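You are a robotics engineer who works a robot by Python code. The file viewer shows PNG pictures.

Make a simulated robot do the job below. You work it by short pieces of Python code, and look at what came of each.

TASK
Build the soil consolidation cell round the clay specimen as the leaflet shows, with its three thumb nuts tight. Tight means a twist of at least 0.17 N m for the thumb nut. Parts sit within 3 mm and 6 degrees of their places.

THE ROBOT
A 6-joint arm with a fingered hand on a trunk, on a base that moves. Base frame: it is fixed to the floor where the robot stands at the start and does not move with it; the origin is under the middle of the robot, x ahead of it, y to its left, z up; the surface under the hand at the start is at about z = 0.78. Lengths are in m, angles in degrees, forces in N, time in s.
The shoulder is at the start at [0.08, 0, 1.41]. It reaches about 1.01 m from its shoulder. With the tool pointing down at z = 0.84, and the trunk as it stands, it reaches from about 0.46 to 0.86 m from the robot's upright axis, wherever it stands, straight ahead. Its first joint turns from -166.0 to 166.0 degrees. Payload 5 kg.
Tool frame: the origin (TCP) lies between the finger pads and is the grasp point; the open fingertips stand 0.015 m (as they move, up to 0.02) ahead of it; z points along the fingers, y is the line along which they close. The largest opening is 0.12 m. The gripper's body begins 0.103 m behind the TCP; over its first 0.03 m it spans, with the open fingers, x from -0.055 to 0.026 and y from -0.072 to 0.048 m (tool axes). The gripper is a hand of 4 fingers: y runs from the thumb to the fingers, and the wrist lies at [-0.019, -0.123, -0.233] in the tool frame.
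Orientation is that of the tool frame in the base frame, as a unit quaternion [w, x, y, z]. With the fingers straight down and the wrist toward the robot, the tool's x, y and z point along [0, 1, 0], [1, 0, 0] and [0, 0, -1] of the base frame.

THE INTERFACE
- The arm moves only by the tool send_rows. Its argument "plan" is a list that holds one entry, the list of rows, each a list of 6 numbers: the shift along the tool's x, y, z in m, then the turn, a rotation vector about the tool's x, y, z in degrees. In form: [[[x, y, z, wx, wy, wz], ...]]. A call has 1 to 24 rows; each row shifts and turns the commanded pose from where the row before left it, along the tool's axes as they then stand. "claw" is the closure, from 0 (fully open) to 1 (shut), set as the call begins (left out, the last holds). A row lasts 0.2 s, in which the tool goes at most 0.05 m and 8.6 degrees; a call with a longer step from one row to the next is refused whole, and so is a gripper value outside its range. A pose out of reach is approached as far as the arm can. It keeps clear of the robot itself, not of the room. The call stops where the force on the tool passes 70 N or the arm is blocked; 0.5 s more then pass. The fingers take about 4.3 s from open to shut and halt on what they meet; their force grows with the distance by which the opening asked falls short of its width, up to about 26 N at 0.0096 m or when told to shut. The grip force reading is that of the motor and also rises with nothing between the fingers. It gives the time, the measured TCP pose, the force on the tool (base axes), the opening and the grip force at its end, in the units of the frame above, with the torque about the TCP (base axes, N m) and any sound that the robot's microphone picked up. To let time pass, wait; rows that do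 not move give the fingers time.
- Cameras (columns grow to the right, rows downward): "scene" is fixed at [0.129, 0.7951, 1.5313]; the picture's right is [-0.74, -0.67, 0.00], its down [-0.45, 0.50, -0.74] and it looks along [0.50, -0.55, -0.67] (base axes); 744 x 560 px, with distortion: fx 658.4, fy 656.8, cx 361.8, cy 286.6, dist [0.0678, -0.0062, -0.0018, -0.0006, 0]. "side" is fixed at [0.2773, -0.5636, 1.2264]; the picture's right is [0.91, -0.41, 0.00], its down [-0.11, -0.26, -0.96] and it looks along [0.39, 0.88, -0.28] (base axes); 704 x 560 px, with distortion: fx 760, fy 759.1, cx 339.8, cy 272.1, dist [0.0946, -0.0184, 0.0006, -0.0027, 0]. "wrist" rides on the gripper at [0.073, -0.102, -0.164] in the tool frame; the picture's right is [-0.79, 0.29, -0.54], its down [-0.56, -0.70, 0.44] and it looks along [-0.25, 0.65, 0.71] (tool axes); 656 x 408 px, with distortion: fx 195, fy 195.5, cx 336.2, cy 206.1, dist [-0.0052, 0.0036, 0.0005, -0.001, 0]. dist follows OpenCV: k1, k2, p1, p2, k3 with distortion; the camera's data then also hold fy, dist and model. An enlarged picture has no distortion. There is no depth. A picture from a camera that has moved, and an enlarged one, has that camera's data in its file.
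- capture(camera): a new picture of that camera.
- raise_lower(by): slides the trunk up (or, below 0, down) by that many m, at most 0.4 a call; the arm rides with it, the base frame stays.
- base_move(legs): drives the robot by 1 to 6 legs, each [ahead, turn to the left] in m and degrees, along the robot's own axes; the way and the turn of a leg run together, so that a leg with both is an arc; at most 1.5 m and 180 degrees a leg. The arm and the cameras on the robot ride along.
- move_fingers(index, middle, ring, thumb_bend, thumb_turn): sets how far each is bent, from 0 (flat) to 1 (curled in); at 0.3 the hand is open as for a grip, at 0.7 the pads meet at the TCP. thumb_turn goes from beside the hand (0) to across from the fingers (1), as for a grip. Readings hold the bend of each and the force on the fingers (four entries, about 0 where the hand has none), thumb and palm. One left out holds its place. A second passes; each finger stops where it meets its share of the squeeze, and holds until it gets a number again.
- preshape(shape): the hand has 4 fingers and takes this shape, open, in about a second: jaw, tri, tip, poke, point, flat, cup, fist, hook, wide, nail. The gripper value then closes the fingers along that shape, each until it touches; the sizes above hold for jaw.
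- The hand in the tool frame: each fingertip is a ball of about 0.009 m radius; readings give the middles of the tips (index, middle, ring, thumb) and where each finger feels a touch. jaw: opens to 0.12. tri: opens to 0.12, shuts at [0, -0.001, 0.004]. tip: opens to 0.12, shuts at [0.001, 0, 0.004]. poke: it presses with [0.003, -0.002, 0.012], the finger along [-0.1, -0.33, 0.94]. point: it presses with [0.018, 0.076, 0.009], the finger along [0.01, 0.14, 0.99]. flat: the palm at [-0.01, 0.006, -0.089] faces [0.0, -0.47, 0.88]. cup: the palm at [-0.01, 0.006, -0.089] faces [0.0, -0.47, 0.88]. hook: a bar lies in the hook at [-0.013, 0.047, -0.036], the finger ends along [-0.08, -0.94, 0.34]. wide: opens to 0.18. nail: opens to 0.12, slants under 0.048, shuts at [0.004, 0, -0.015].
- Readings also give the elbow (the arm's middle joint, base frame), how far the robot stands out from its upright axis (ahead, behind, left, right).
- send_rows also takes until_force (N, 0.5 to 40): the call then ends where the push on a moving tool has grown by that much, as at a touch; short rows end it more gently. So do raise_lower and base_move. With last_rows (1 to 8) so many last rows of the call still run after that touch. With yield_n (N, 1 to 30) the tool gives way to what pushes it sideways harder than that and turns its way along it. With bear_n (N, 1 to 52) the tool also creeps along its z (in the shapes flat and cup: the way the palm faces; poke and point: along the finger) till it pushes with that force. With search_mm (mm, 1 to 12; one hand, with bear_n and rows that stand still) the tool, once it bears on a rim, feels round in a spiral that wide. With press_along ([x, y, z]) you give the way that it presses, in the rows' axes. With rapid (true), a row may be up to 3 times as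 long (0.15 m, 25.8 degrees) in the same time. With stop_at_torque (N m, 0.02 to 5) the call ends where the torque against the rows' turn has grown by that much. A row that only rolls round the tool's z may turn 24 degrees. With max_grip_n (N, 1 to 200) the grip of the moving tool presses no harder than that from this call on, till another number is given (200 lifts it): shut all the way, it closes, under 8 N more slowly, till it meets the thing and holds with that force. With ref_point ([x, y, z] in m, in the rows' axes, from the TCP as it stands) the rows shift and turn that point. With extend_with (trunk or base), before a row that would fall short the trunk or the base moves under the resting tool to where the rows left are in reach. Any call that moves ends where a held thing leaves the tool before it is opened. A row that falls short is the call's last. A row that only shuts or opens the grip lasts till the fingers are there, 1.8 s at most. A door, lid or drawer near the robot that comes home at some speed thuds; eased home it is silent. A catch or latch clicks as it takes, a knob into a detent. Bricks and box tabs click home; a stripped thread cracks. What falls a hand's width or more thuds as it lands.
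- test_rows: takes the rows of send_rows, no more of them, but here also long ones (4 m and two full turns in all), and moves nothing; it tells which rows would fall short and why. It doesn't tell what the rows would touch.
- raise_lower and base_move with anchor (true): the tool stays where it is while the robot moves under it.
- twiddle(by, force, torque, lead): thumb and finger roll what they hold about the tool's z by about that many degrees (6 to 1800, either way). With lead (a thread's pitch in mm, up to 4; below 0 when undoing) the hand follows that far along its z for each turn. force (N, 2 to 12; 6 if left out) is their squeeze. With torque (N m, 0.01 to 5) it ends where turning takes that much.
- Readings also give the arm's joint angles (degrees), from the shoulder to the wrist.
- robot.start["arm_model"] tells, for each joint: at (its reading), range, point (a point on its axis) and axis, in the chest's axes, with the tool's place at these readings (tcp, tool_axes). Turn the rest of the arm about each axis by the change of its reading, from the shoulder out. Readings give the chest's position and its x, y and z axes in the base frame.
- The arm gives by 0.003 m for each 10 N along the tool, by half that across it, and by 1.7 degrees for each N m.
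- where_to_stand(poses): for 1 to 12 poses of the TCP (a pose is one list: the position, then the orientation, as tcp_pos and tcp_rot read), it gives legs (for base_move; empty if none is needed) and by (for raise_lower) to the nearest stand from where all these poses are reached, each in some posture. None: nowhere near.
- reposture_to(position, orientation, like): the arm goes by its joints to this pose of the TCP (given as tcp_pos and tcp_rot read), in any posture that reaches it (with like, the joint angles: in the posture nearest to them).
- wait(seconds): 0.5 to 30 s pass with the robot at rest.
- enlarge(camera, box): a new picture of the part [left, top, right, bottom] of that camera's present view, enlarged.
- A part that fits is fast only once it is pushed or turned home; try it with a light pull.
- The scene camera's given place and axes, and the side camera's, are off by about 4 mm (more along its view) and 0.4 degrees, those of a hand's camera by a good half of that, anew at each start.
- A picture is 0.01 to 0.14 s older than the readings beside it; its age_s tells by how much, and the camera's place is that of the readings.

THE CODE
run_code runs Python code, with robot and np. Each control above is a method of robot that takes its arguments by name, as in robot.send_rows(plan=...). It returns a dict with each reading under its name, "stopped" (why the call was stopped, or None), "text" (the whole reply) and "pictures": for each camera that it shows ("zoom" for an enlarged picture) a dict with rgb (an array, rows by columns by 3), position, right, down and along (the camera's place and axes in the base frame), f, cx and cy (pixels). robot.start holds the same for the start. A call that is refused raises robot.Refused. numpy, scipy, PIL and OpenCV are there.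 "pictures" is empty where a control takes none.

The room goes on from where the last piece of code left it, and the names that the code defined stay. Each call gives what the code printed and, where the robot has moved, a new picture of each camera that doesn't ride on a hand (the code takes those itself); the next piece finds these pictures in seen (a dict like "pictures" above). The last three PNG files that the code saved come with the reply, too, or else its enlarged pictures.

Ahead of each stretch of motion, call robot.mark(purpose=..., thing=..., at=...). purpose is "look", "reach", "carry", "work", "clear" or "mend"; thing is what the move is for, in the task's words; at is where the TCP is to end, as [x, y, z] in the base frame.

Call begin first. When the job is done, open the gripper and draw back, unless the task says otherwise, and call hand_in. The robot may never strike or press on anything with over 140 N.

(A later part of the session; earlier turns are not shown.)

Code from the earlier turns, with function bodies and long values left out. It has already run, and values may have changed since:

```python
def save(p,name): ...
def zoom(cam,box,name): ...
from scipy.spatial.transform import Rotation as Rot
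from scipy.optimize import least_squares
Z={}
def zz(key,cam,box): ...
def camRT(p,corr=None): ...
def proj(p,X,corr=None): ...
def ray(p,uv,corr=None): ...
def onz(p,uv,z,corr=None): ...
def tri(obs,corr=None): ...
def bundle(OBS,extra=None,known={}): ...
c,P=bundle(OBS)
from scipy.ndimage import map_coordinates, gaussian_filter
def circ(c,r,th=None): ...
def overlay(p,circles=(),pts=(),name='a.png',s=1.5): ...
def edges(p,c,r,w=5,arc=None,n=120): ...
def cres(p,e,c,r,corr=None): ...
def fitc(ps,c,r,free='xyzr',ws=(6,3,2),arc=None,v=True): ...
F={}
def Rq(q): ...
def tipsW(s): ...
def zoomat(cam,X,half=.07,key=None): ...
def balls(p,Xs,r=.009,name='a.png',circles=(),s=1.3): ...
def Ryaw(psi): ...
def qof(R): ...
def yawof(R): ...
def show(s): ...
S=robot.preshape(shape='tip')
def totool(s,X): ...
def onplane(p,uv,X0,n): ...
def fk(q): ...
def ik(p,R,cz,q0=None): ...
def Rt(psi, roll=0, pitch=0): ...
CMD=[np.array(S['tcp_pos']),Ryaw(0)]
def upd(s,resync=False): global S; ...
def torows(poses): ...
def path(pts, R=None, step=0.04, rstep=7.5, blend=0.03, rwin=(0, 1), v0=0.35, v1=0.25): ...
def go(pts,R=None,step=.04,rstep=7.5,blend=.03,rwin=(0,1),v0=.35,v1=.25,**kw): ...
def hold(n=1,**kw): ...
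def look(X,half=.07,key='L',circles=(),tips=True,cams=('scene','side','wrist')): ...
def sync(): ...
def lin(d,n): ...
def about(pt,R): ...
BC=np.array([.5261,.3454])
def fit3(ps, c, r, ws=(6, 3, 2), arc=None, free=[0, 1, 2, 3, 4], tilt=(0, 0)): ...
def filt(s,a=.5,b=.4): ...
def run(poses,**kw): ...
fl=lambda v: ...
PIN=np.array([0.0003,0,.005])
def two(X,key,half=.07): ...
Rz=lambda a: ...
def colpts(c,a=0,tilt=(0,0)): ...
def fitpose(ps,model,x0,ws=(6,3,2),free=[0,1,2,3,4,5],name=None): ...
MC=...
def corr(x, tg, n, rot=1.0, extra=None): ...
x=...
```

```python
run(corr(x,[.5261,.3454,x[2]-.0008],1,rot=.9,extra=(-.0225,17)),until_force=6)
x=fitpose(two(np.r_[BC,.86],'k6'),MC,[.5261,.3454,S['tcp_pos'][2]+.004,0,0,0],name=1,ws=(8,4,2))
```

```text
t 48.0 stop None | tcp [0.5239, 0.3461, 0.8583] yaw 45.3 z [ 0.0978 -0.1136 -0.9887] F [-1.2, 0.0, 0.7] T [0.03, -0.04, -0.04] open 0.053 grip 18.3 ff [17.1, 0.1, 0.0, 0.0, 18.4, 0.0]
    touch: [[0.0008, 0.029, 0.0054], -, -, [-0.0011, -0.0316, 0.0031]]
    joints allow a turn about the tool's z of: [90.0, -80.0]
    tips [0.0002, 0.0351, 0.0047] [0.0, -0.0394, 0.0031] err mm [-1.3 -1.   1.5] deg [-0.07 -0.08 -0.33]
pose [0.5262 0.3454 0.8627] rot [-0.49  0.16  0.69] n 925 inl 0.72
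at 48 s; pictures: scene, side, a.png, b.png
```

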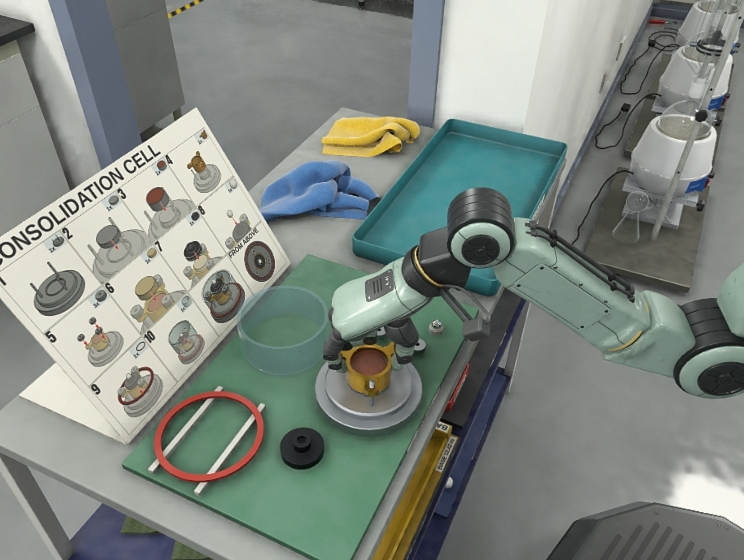

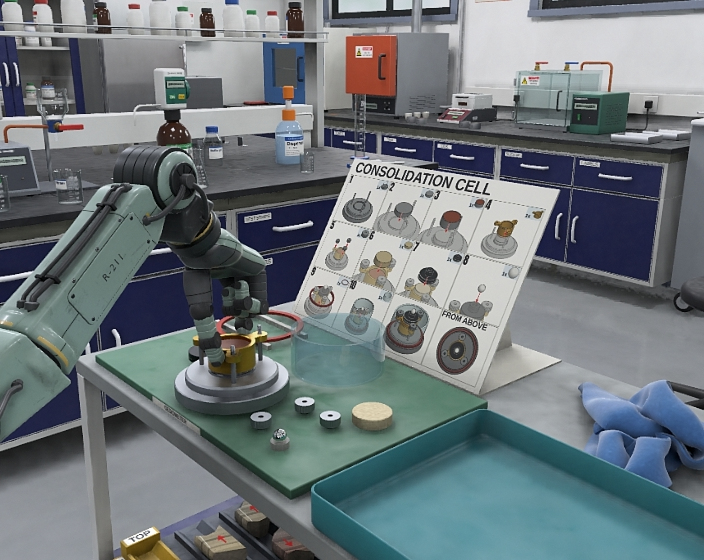

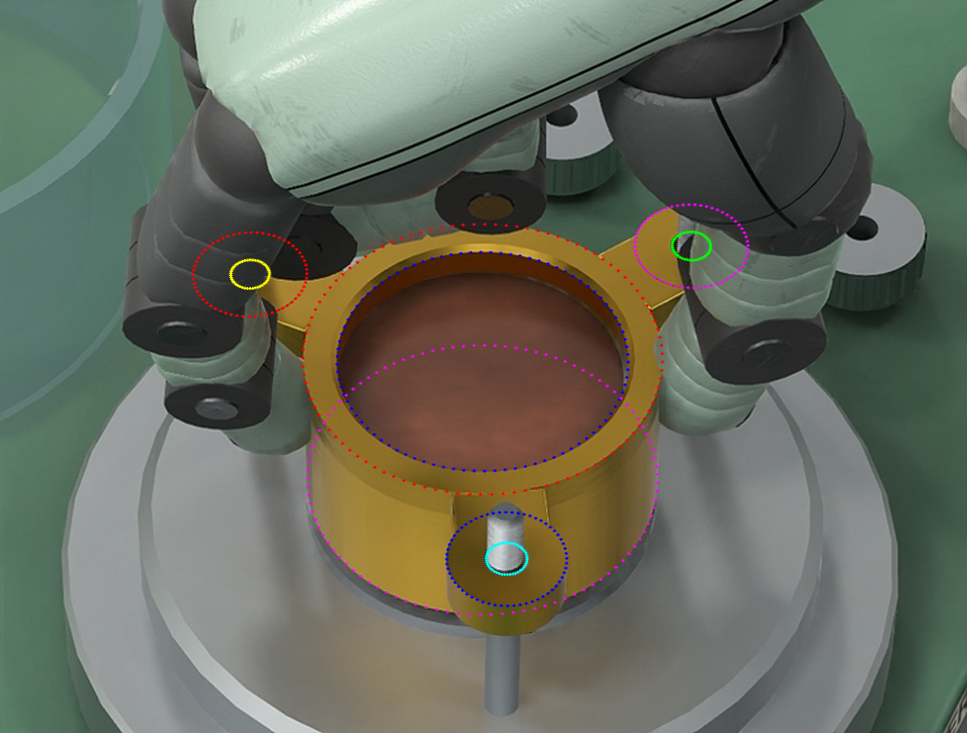

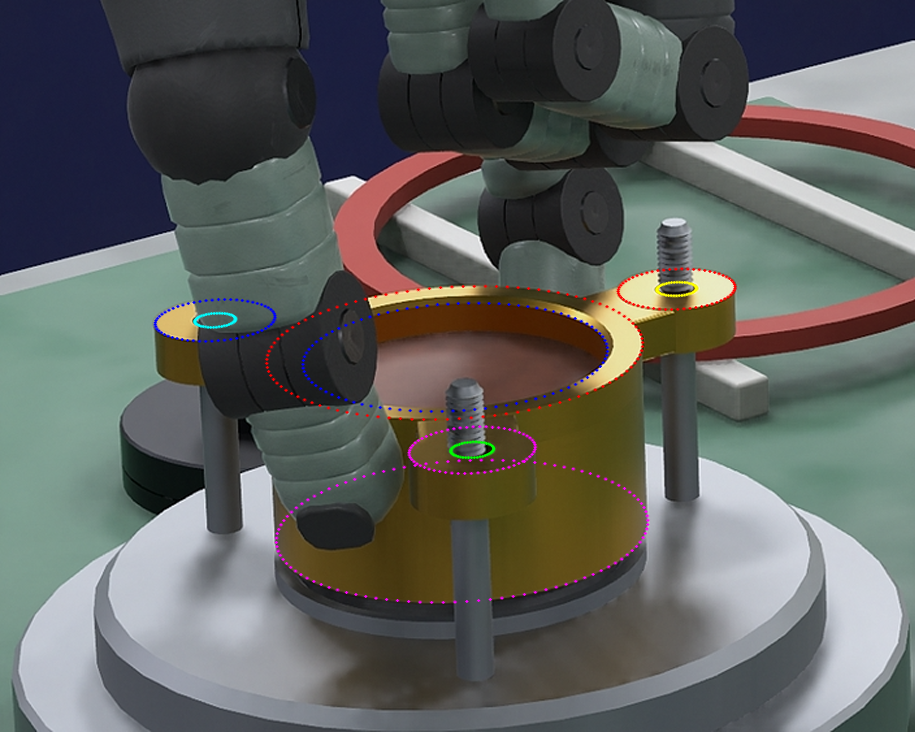

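```python
robot.mark(purpose='clear',thing='brass clamp collar',at=fl(np.r_[CMD[0][:2],.91]))
hold(1,claw=.39)
def reach_nut(n,psi,zup=.915):
    Rn=Rt(psi,0,0);tgt=np.r_[F[n][:2],.8035]-Rn@PIN
    robot.mark(purpose='reach',thing='thumb nut',at=fl(tgt))
    ps=path([np.r_[CMD[0][:2],zup],np.r_[tgt[:2],zup-.005],tgt+[0,0,.016]],Rn,step=.03,blend=.025,rwin=(.22,.85),v1=.2)
    k=next(i for i,q in enumerate(ps) if q[0][2]>.897)+1
    return ps,k,tgt
ps,k,tgt=reach_nut('N3',40)
print(len(ps),k)
if S['opening']>.066:
    run(ps[:k]);run(ps[k:],claw=.68)
look(F['N3'][:3]+[0,0,.01],half=.05,key='n1',circles=[(F[k][:3],F[k][3]) for k in ('N3',)]);print(tipsW(S))
x=fitpose(two(np.r_[BC,.86],'k7'),MC,[.5261,.3454,.8625,0,0,0])
```

```text
t 49.5 stop None | tcp [0.5236, 0.3465, 0.8558] yaw 45.4 z [ 0.0953 -0.1145 -0.9888] F [0.2, 1.1, 0.1] T [0.01, 0.0, 0.02] open 0.0733 grip 0.0 ff [0.0, 0.1, 0.0, 0.0, 0.0, 0.0]
    mean force: [-0.24, 0.04, 0.57]
    joints allow a turn about the tool's z of: [90.0, -80.0]
    tips [-0.0003, 0.0459, 0.0041] [-0.0002, -0.0473, 0.0042] err mm [-1.  -0.1 -1.7] deg [-0.11  0.11 -0.06]
11 3
t 50.5 stop None | tcp [0.5237, 0.3373, 0.9106] yaw 45.4 z [ 0.0987 -0.1115 -0.9888] F [0.1, 0.4, 0.6] T [0.0, 0.0, 0.02] open 0.0733 grip 0.1 ff [0.0, 0.1, 0.0, 0.1, 0.1, 0.1]
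    joints allow a turn about the tool's z of: [80.0, -60.0]
    tips [-0.0003, 0.0459, 0.0041] [-0.0002, -0.0473, 0.0042] err mm [-0.7 -0.4  0.1] deg [-0.09 -0.27  0.14]
t 52.5 stop None | tcp [0.5292, 0.2334, 0.822] yaw 39.9 z [-0.0044 -0.0046 -1.    ] F [0.6, -0.5, 0.4] T [0.0, -0.02, -0.03] open 0.0384 grip 0.0 ff [0.0, 0.0, 0.0, 0.0, 0.0, 0.0]
    joints allow a turn about the tool's z of: [90.0, -70.0]
    tips [0.001, 0.0281, 0.0048] [0.0, -0.0298, 0.0032] err mm [ 0.9  0.1 -2.5] deg [-0.26  0.25 -0.05]
[[0.5501 0.2522 0.817 ]
 [0.5328 0.2214 0.8769]
 [0.5438 0.2041 0.8879]
 [0.5063 0.2143 0.819 ]]
pose [0.5261 0.345  0.8625] rot [ 0.26 -0.13  0.71] n 850 inl 0.74
at 52 s; pictures: scene, side, a.png, b.png, c.png
```

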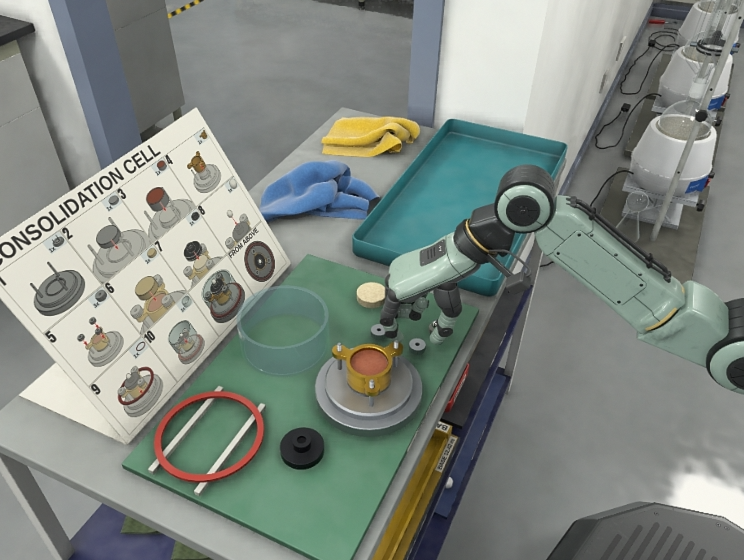

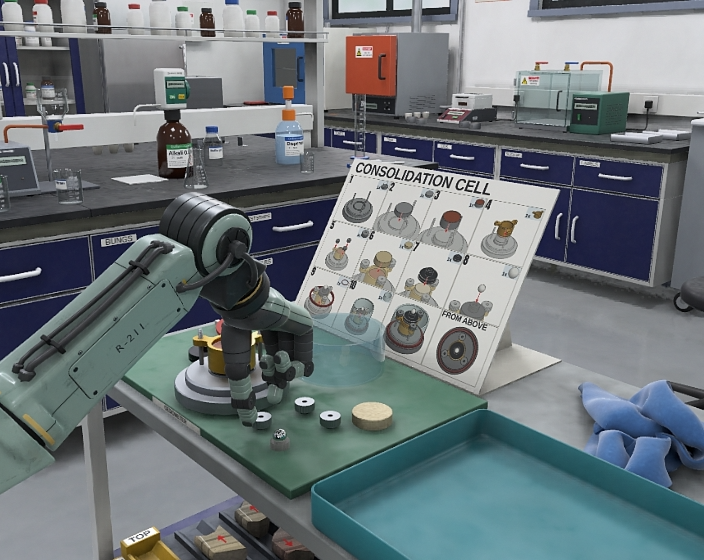

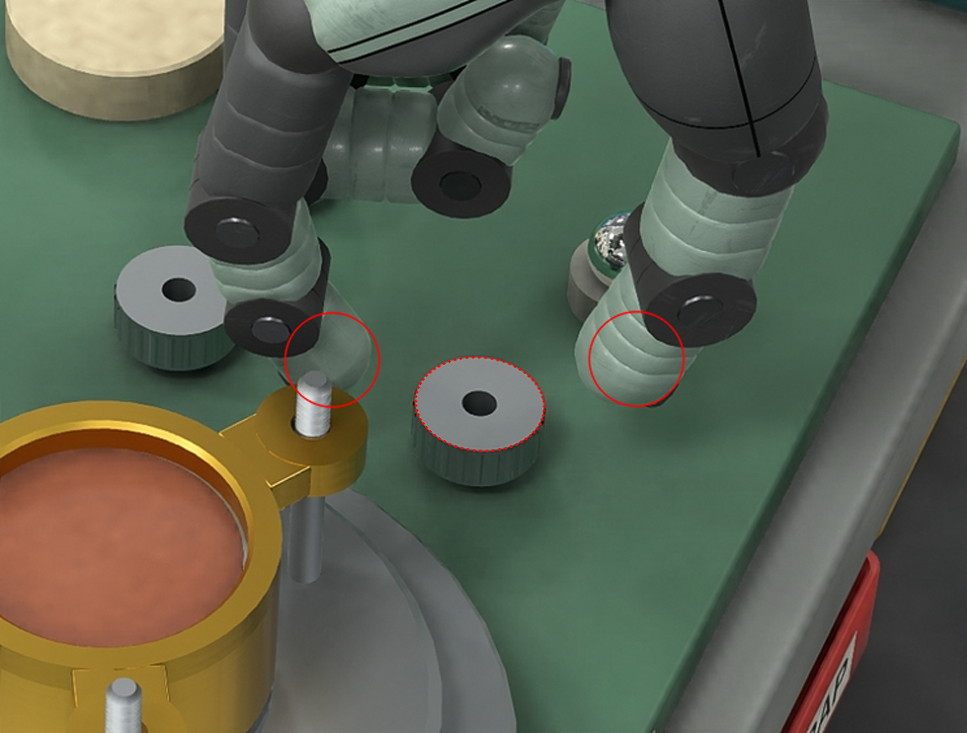

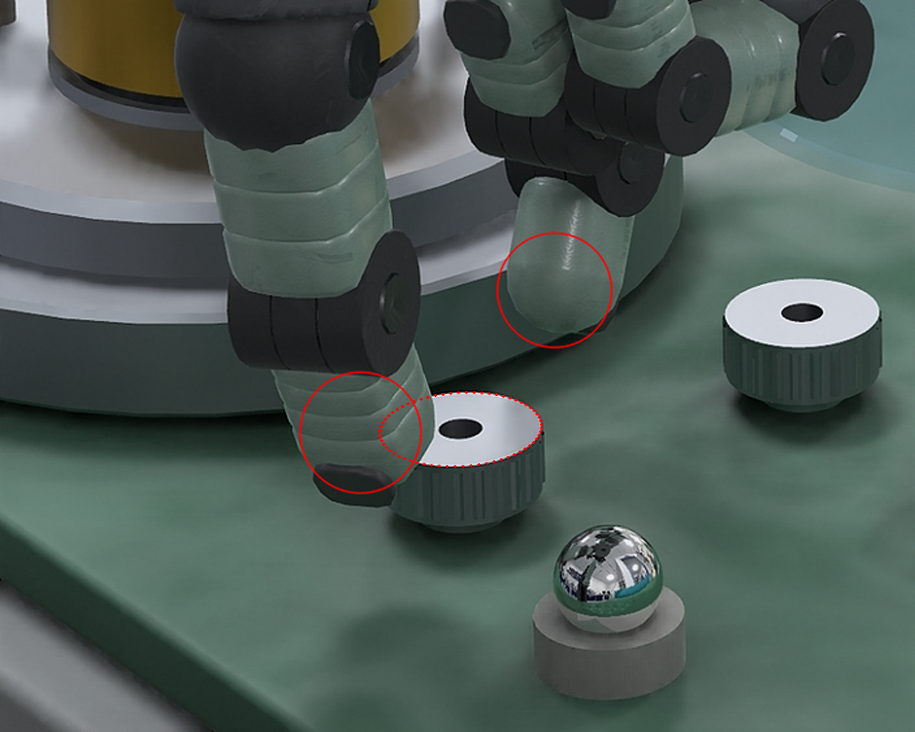

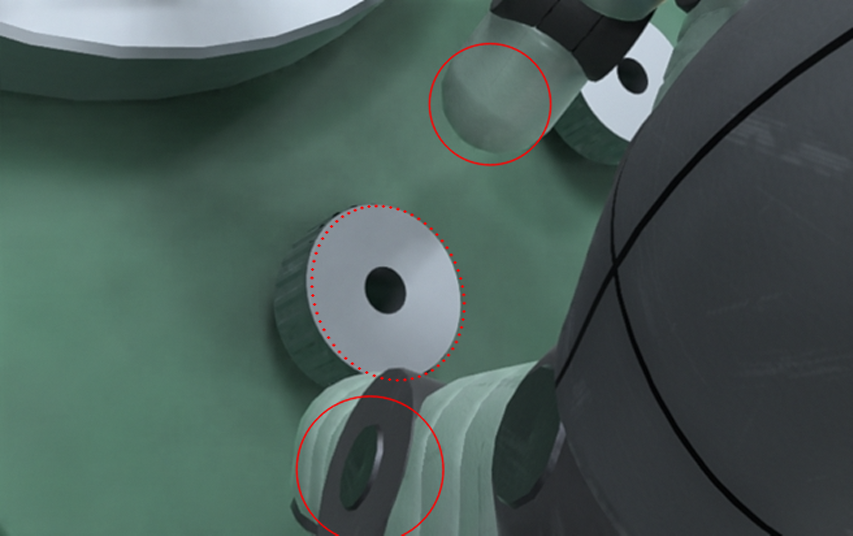

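```python
go([np.r_[F['N3'][:2],.8088]],step=.008,v1=.25)
hold(1,claw=1,max_grip_n=9)
look(F['N3'][:3]+[0,0,.01],half=.05,key='n2',circles=[(F[k][:3],F[k][3]) for k in ('N3',)],tips=False);
```

```text
t 53.3 stop None | tcp [0.5294, 0.2325, 0.8103] yaw 39.9 z [ 0.0001 -0.0045 -1.    ] F [0.7, -0.1, -1.1] T [-0.01, -0.02, 0.02] open 0.0384 grip 0.1 ff [0.1, 0.0, 0.0, 0.0, 0.0, 0.1]
    joints allow a turn about the tool's z of: [90.0, -80.0]
    tips [0.001, 0.0281, 0.0048] [0.0, -0.0298, 0.0032] err mm [ 1.3 -1.1  1.5] deg [-0.15 -0.11 -0.03]
t 55.0 stop None | tcp [0.5293, 0.2324, 0.8103] yaw 39.9 z [-0.0017 -0.0036 -1.    ] F [-0.2, 0.2, 0.0] T [0.0, 0.01, 0.02] open 0.0223 grip 8.9 ff [7.9, 0.0, 0.0, 0.1, 7.8, 0.1]
    mean force: [-0.08, 0.01, 0.2]
    touch: [[0.0011, 0.0141, 0.0043], -, -, [0.0014, -0.0109, 0.0032]]
    joints allow a turn about the tool's z of: [90.0, -80.0]
    tips [0.0018, 0.0201, 0.0053] [-0.0001, -0.018, 0.0036] err mm [ 0.6 -0.6  0.8] deg [-0.04  0.04 -0.02]
at 55 s; pictures: scene, side, a.png, b.png, c.png
```

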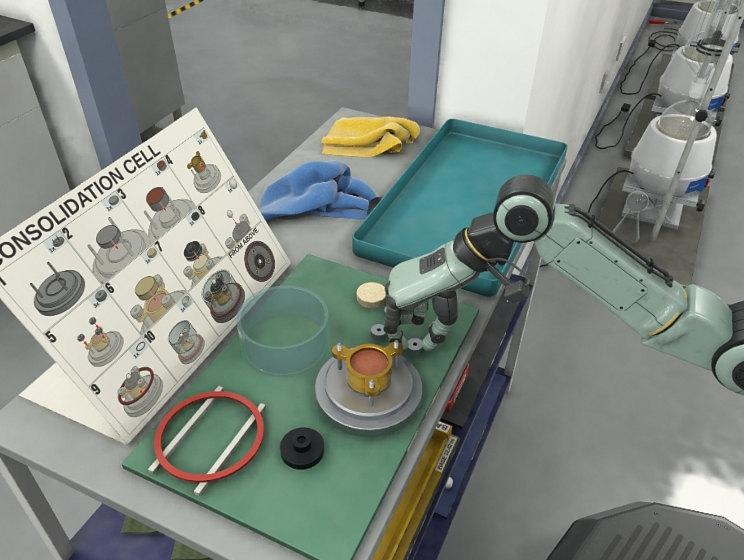

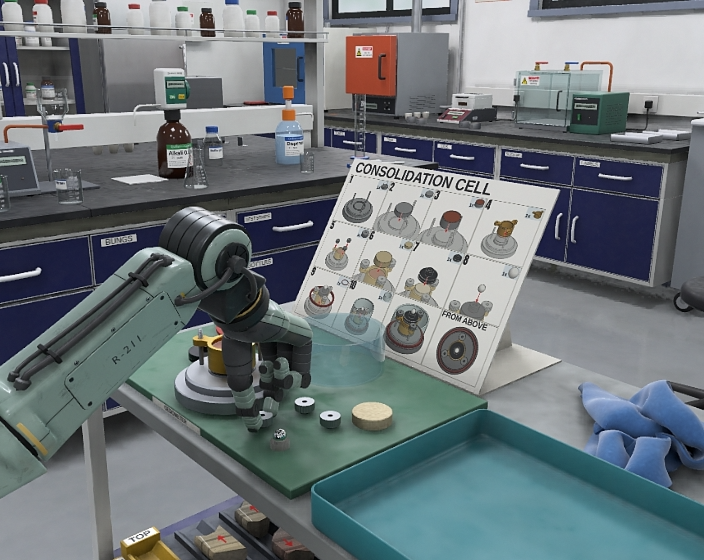

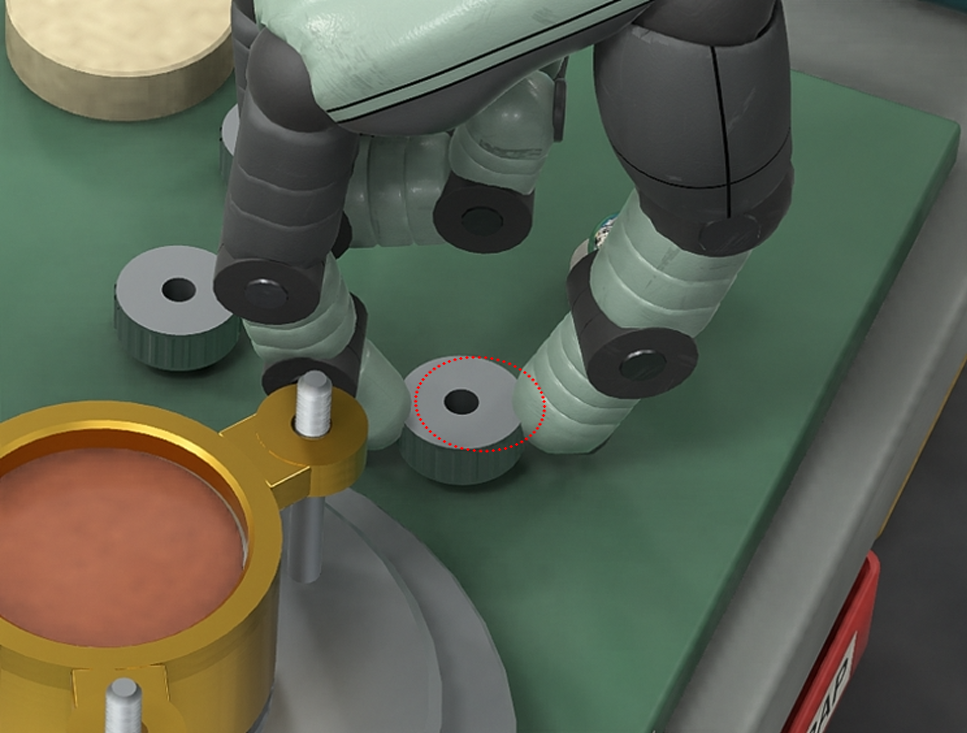

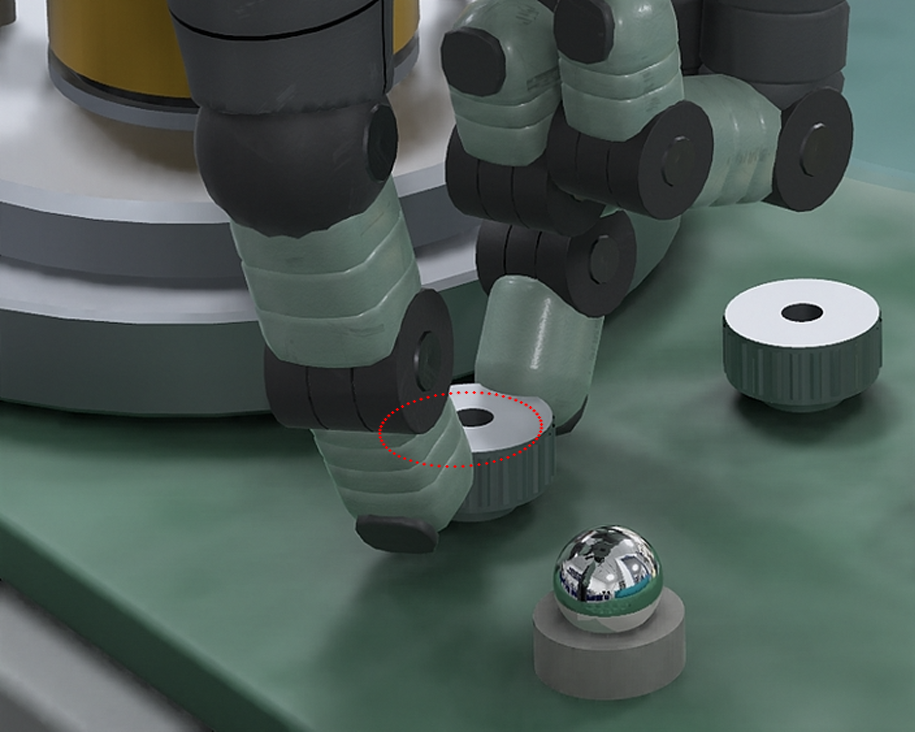

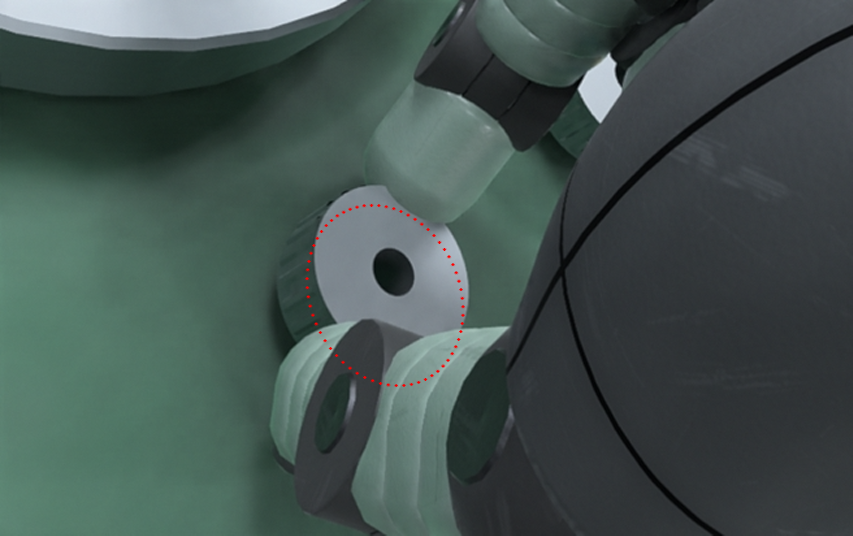

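```python
MN=[([0,0,0],.0124,None),([0,0,0],.0033,None),([0,0,-.0098],.0124,(-70,70))]
X=tri([('n2scene',(461/1.3,402/1.3)),('n2side',(473/1.3,417/1.3))]);print(X)
x=fitpose(['n2scene','n2side'],MN,np.r_[X[0],0,0,0],free=[0,1,2,3,4],name=1,ws=(4,3,2));print(totool(S,x[:3]))
```

```text
(array([0.5308, 0.2359, 0.8064]), [np.float64(0.1), np.float64(0.1)])
pose [0.5308 0.2359 0.8065] rot [-1.16  2.26  0.  ] n 241 inl 0.85
[0.0018 0.0034 0.0038]
at 55 s; pictures: a.png, b.png
```

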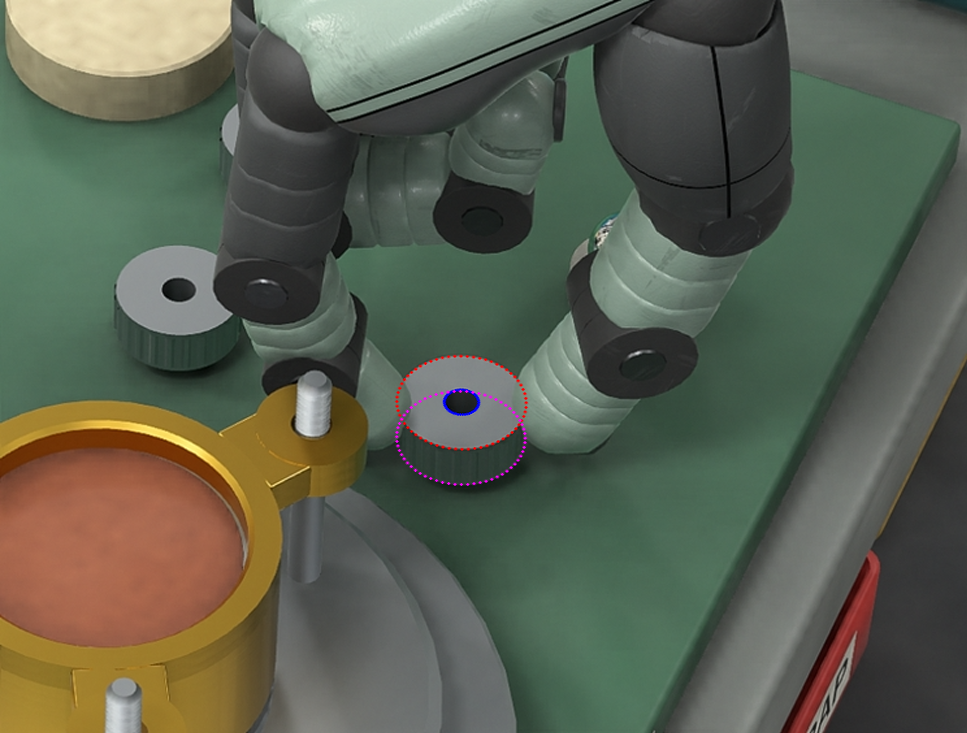

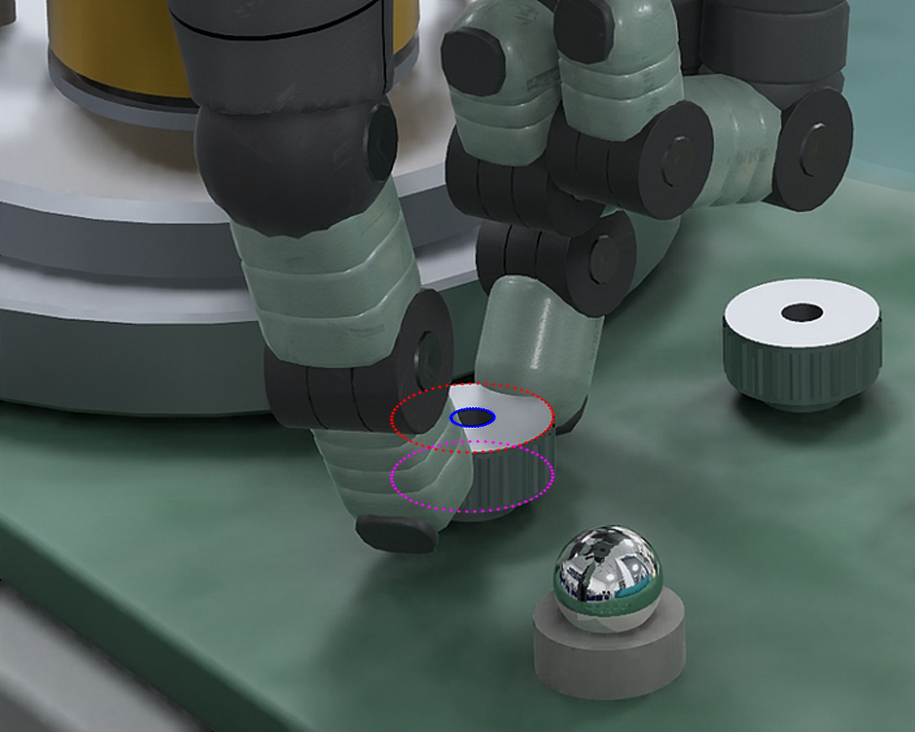

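```python
ST={k:(P[k][:2]+P[k+'0'][:2])/2 for k in 'ABC'};print(ST)
def carry_nut(x,st,dpsi,key,tiltfix=.6):
    Q=Rz(dpsi)@Rot.from_rotvec(-tiltfix*x[3:6]).as_matrix();top=np.r_[ST[st],.8935]
    end=top+Q@(CMD[0]-x[:3])
    robot.mark(purpose='carry',thing='thumb nut',at=fl(end-[0,0,.007]))
    go([np.r_[CMD[0][:2],.925],np.r_[end[:2],.925],end],Q@CMD[1],step=.028,blend=.022,v0=.12,v1=.15,rwin=(.15,.88))
    return look(top-[0,0,.008],half=.05,key=key,circles=[(top,.0124),(top,.0033),(np.r_[ST[st],.8746],.002)],tips=False)
carry_nut(x,'C',5,'n3');
```

```text
{'A': array([0.5692, 0.3581]), 'B': array([0.5154, 0.3017]), 'C': array([0.4933, 0.3766])}
t 58.2 stop None | tcp [0.4915, 0.3745, 0.8969] yaw 45.2 z [ 0.0209  0.0087 -0.9997] F [0.1, -0.3, -1.0] T [-0.01, 0.01, 0.01] open 0.0225 grip 9.0 ff [7.8, 0.0, 0.0, 0.0, 7.7, 0.0]
    touch: [[0.0003, 0.0141, 0.0042], -, -, [0.0015, -0.0101, 0.0026]]
    joints allow a turn about the tool's z of: [70.0, -70.0]
    tips [0.0018, 0.0201, 0.0053] [-0.0001, -0.018, 0.0036] err mm [-0.2  1.3  0. ] deg [-0.13  0.04  0.23]
at 58 s; pictures: scene, side, a.png, b.png, c.png
```

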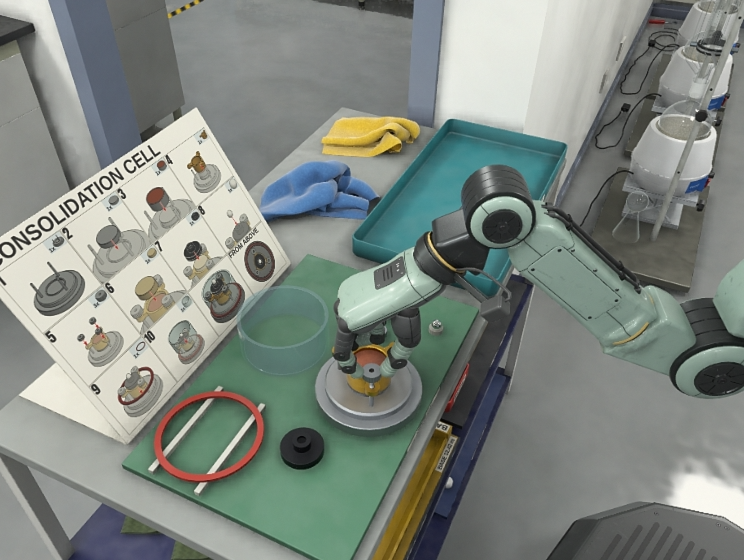

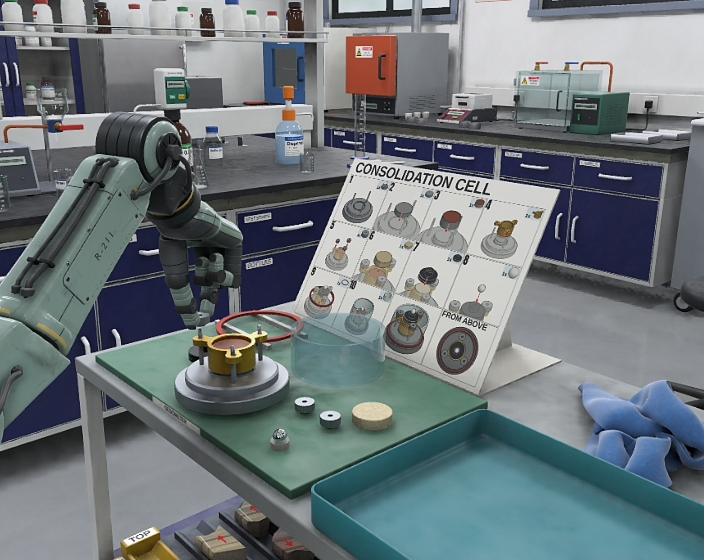

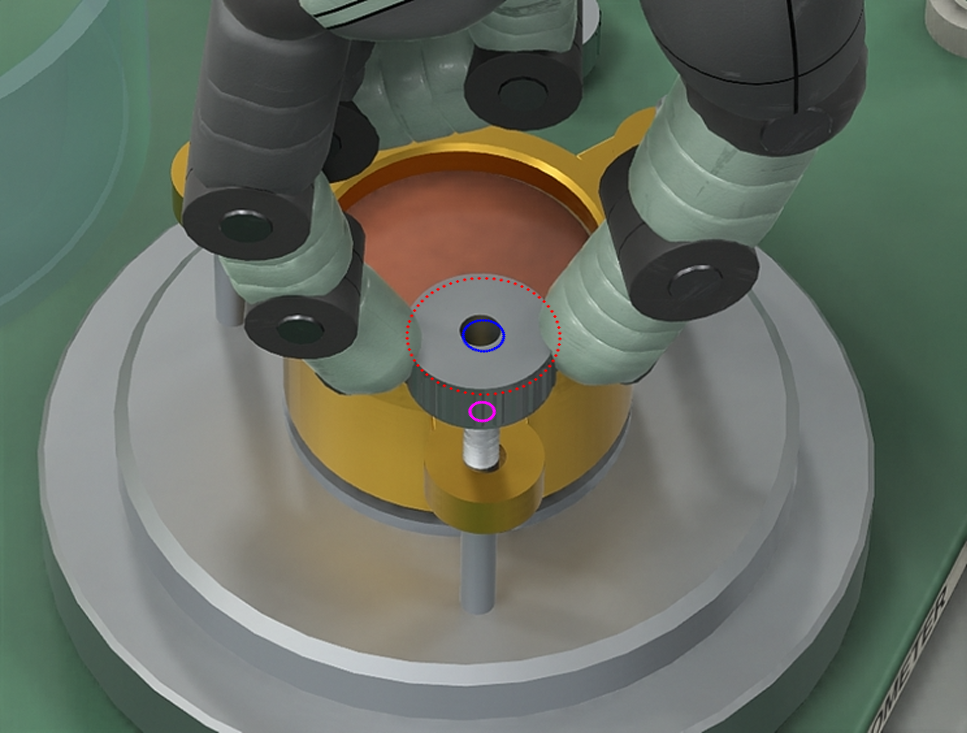

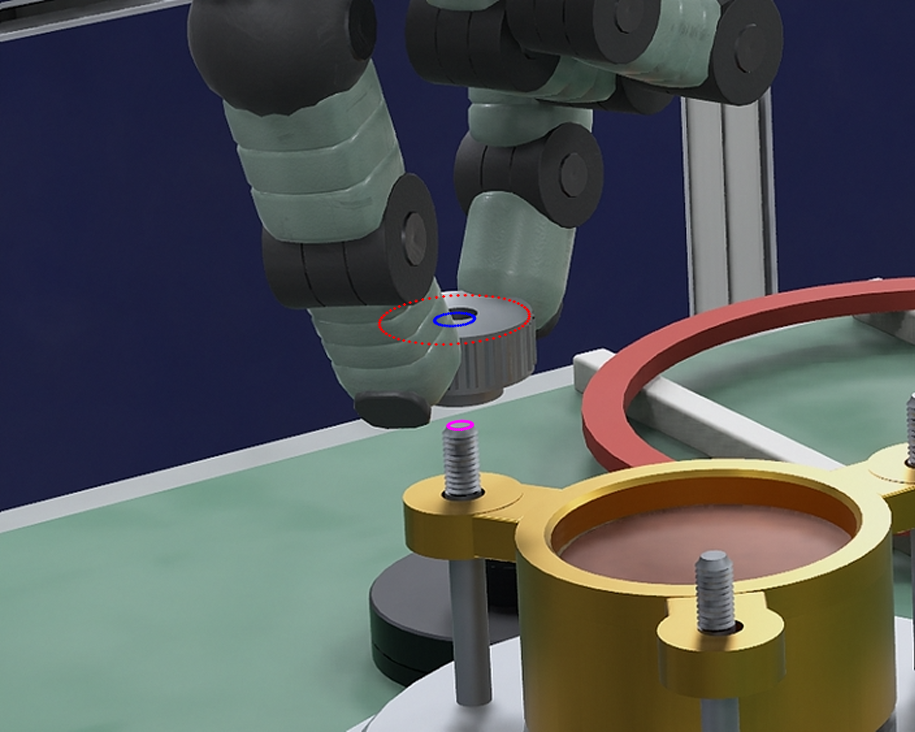

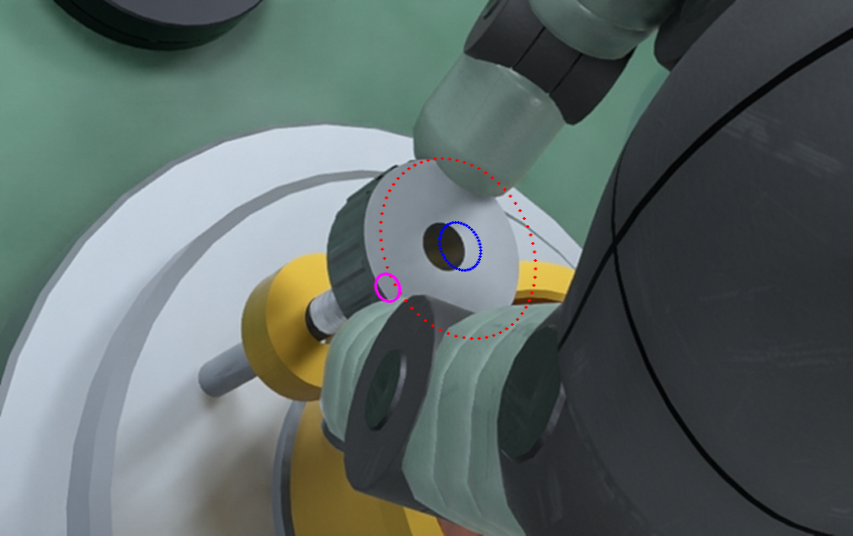

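```python
def nutfit(key,st,z,shot=True,name=None,x0=None,ws=(6,3,2)):
    ps=two(np.r_[ST[st],z-.008],key,.05) if shot else [key+'scene',key+'side']
    x=fitpose(ps,MN,np.r_[ST[st],z,0,0,0] if x0 is None else x0,free=[0,1,2,3,4],name=name,ws=ws)
    b=x[:3]+Rot.from_rotvec(x[3:]).apply([0,0,-.014]);print('  bottom off mm',((b-np.r_[ST[st],.8746])*1000).round(2));return x,b
x,b=nutfit('n3','C',.894,shot=False)
run(lin(np.r_[(ST['C']-b[:2])*.9,.8757-b[2]],3))
x,b=nutfit('n4','C',.8897,name=1)
```

```text
pose [0.4939 0.3767 0.8943] rot [0.1  0.78 0.  ] n 240 inl 0.85
  bottom off mm [0.44 0.11 5.67]
t 59.2 stop None | tcp [0.4915, 0.3733, 0.8913] yaw 45.2 z [ 0.0209  0.0087 -0.9997] F [0.2, -1.0, -0.8] T [0.0, 0.03, -0.02] open 0.0225 grip 9.0 ff [7.8, 0.0, 0.1, 0.1, 7.8, 0.0]
    touch: [[0.0011, 0.0148, 0.0047], -, -, [0.0022, -0.0105, 0.0025]]
    joints allow a turn about the tool's z of: [70.0, -80.0]
    tips [0.0018, 0.0201, 0.0053] [-0.0001, -0.018, 0.0036] err mm [ 0.3 -0.5 -1. ] deg [-0.08  0.02  0.14]
pose [0.4934 0.3765 0.8889] rot [-0.07  0.74  0.  ] n 244 inl 0.82
  bottom off mm [ 0.02 -0.14  0.28]
at 59 s; pictures: scene, side, a.png, b.png
```

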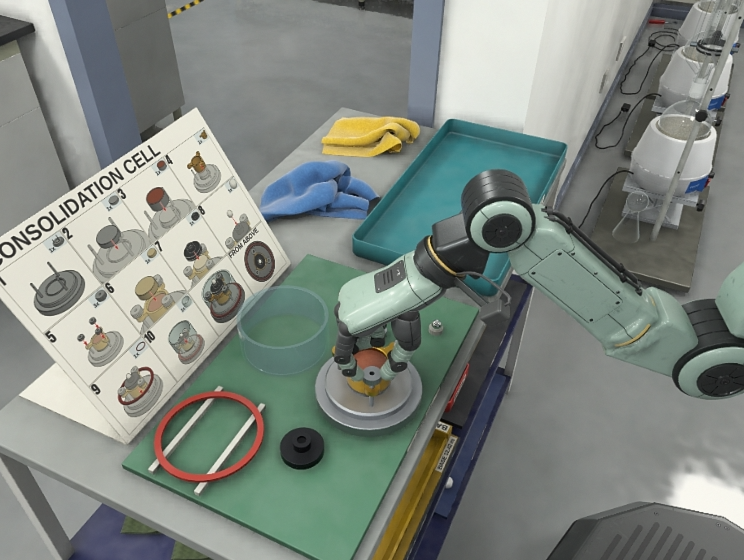

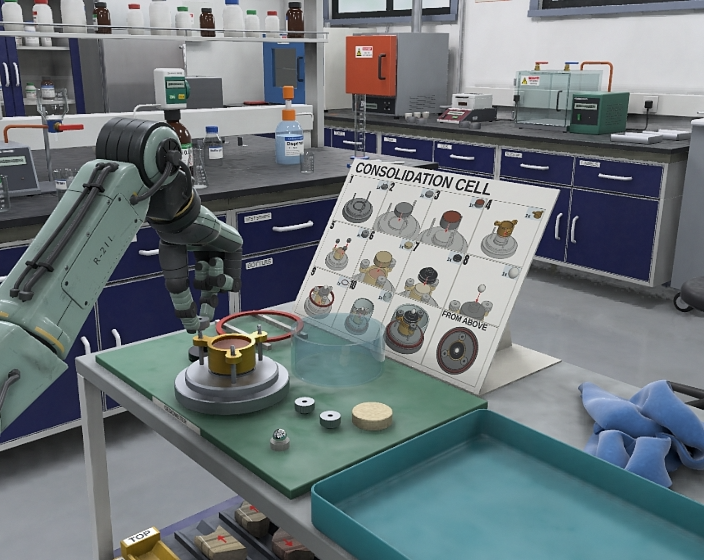

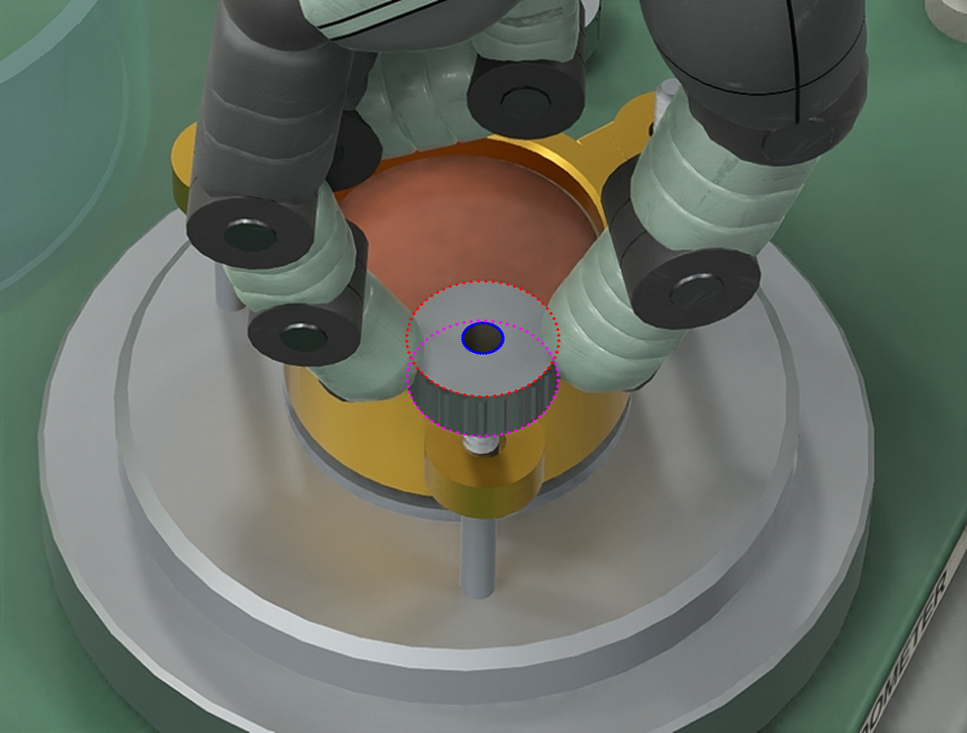

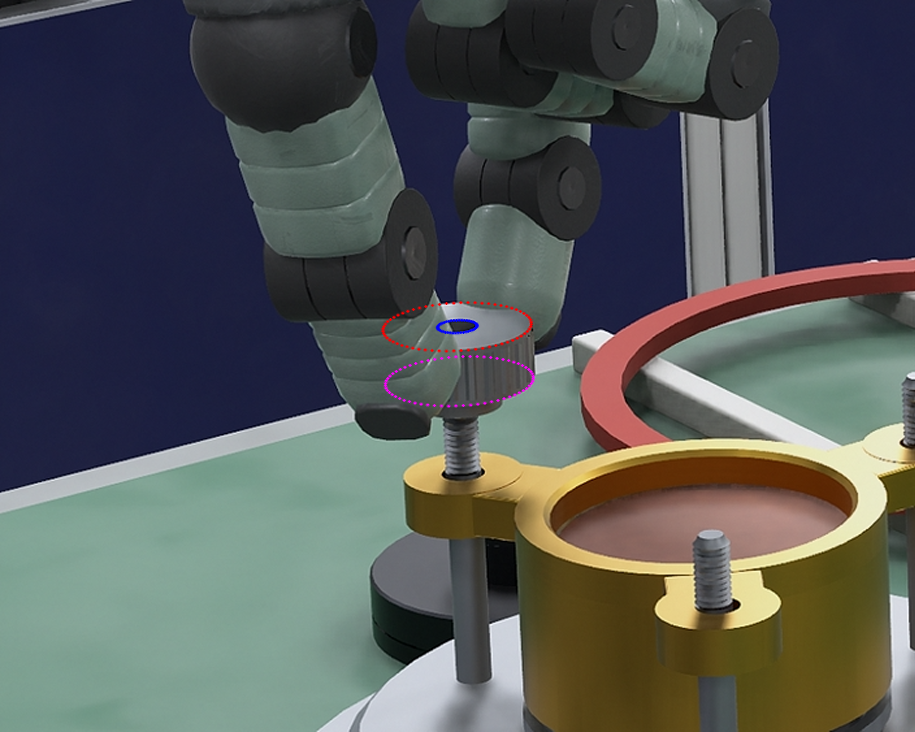

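```python
run(lin([0,0,-.009],12),until_force=2.5)
x,b=nutfit('n5','C',S['tcp_pos'][2]-.003,name=1,ws=(9,4,2))
```

```text
t 62.7 stop stopped in row 12: the force on the tool changed by as much as was asked; the commanded pose now lies on the row's line, as far along as the tool got | tcp [0.4914, 0.3737, 0.8837] yaw 45.2 z [ 0.0217  0.0105 -0.9997] F [0.3, -0.5, -1.5] T [-0.03, 0.0, -0.02] open 0.0216 grip 9.6 ff [7.3, 0.0, 0.1, 0.0, 7.6, 0.0]
    touch: [[0.0008, 0.0125, 0.0039], -, -, [0.0022, -0.0107, 0.0032]]
    joints allow a turn about the tool's z of: [80.0, -80.0]
    stopped in row 12: the force on the tool changed by as much as was asked; the commanded pose now lies on the row's line, as far along as the tool got
    tips [0.0011, 0.0192, 0.0036] [0.0013, -0.0188, 0.0028] err mm [0. 0. 0.] deg [ 0.06 -0.03  0.08]
pose [0.4933 0.3764 0.8805] rot [0.63 0.13 0.  ] n 242 inl 0.79
  bottom off mm [ 0.04 -0.01 -8.12]
at 63 s; pictures: scene, side, a.png, b.png
```

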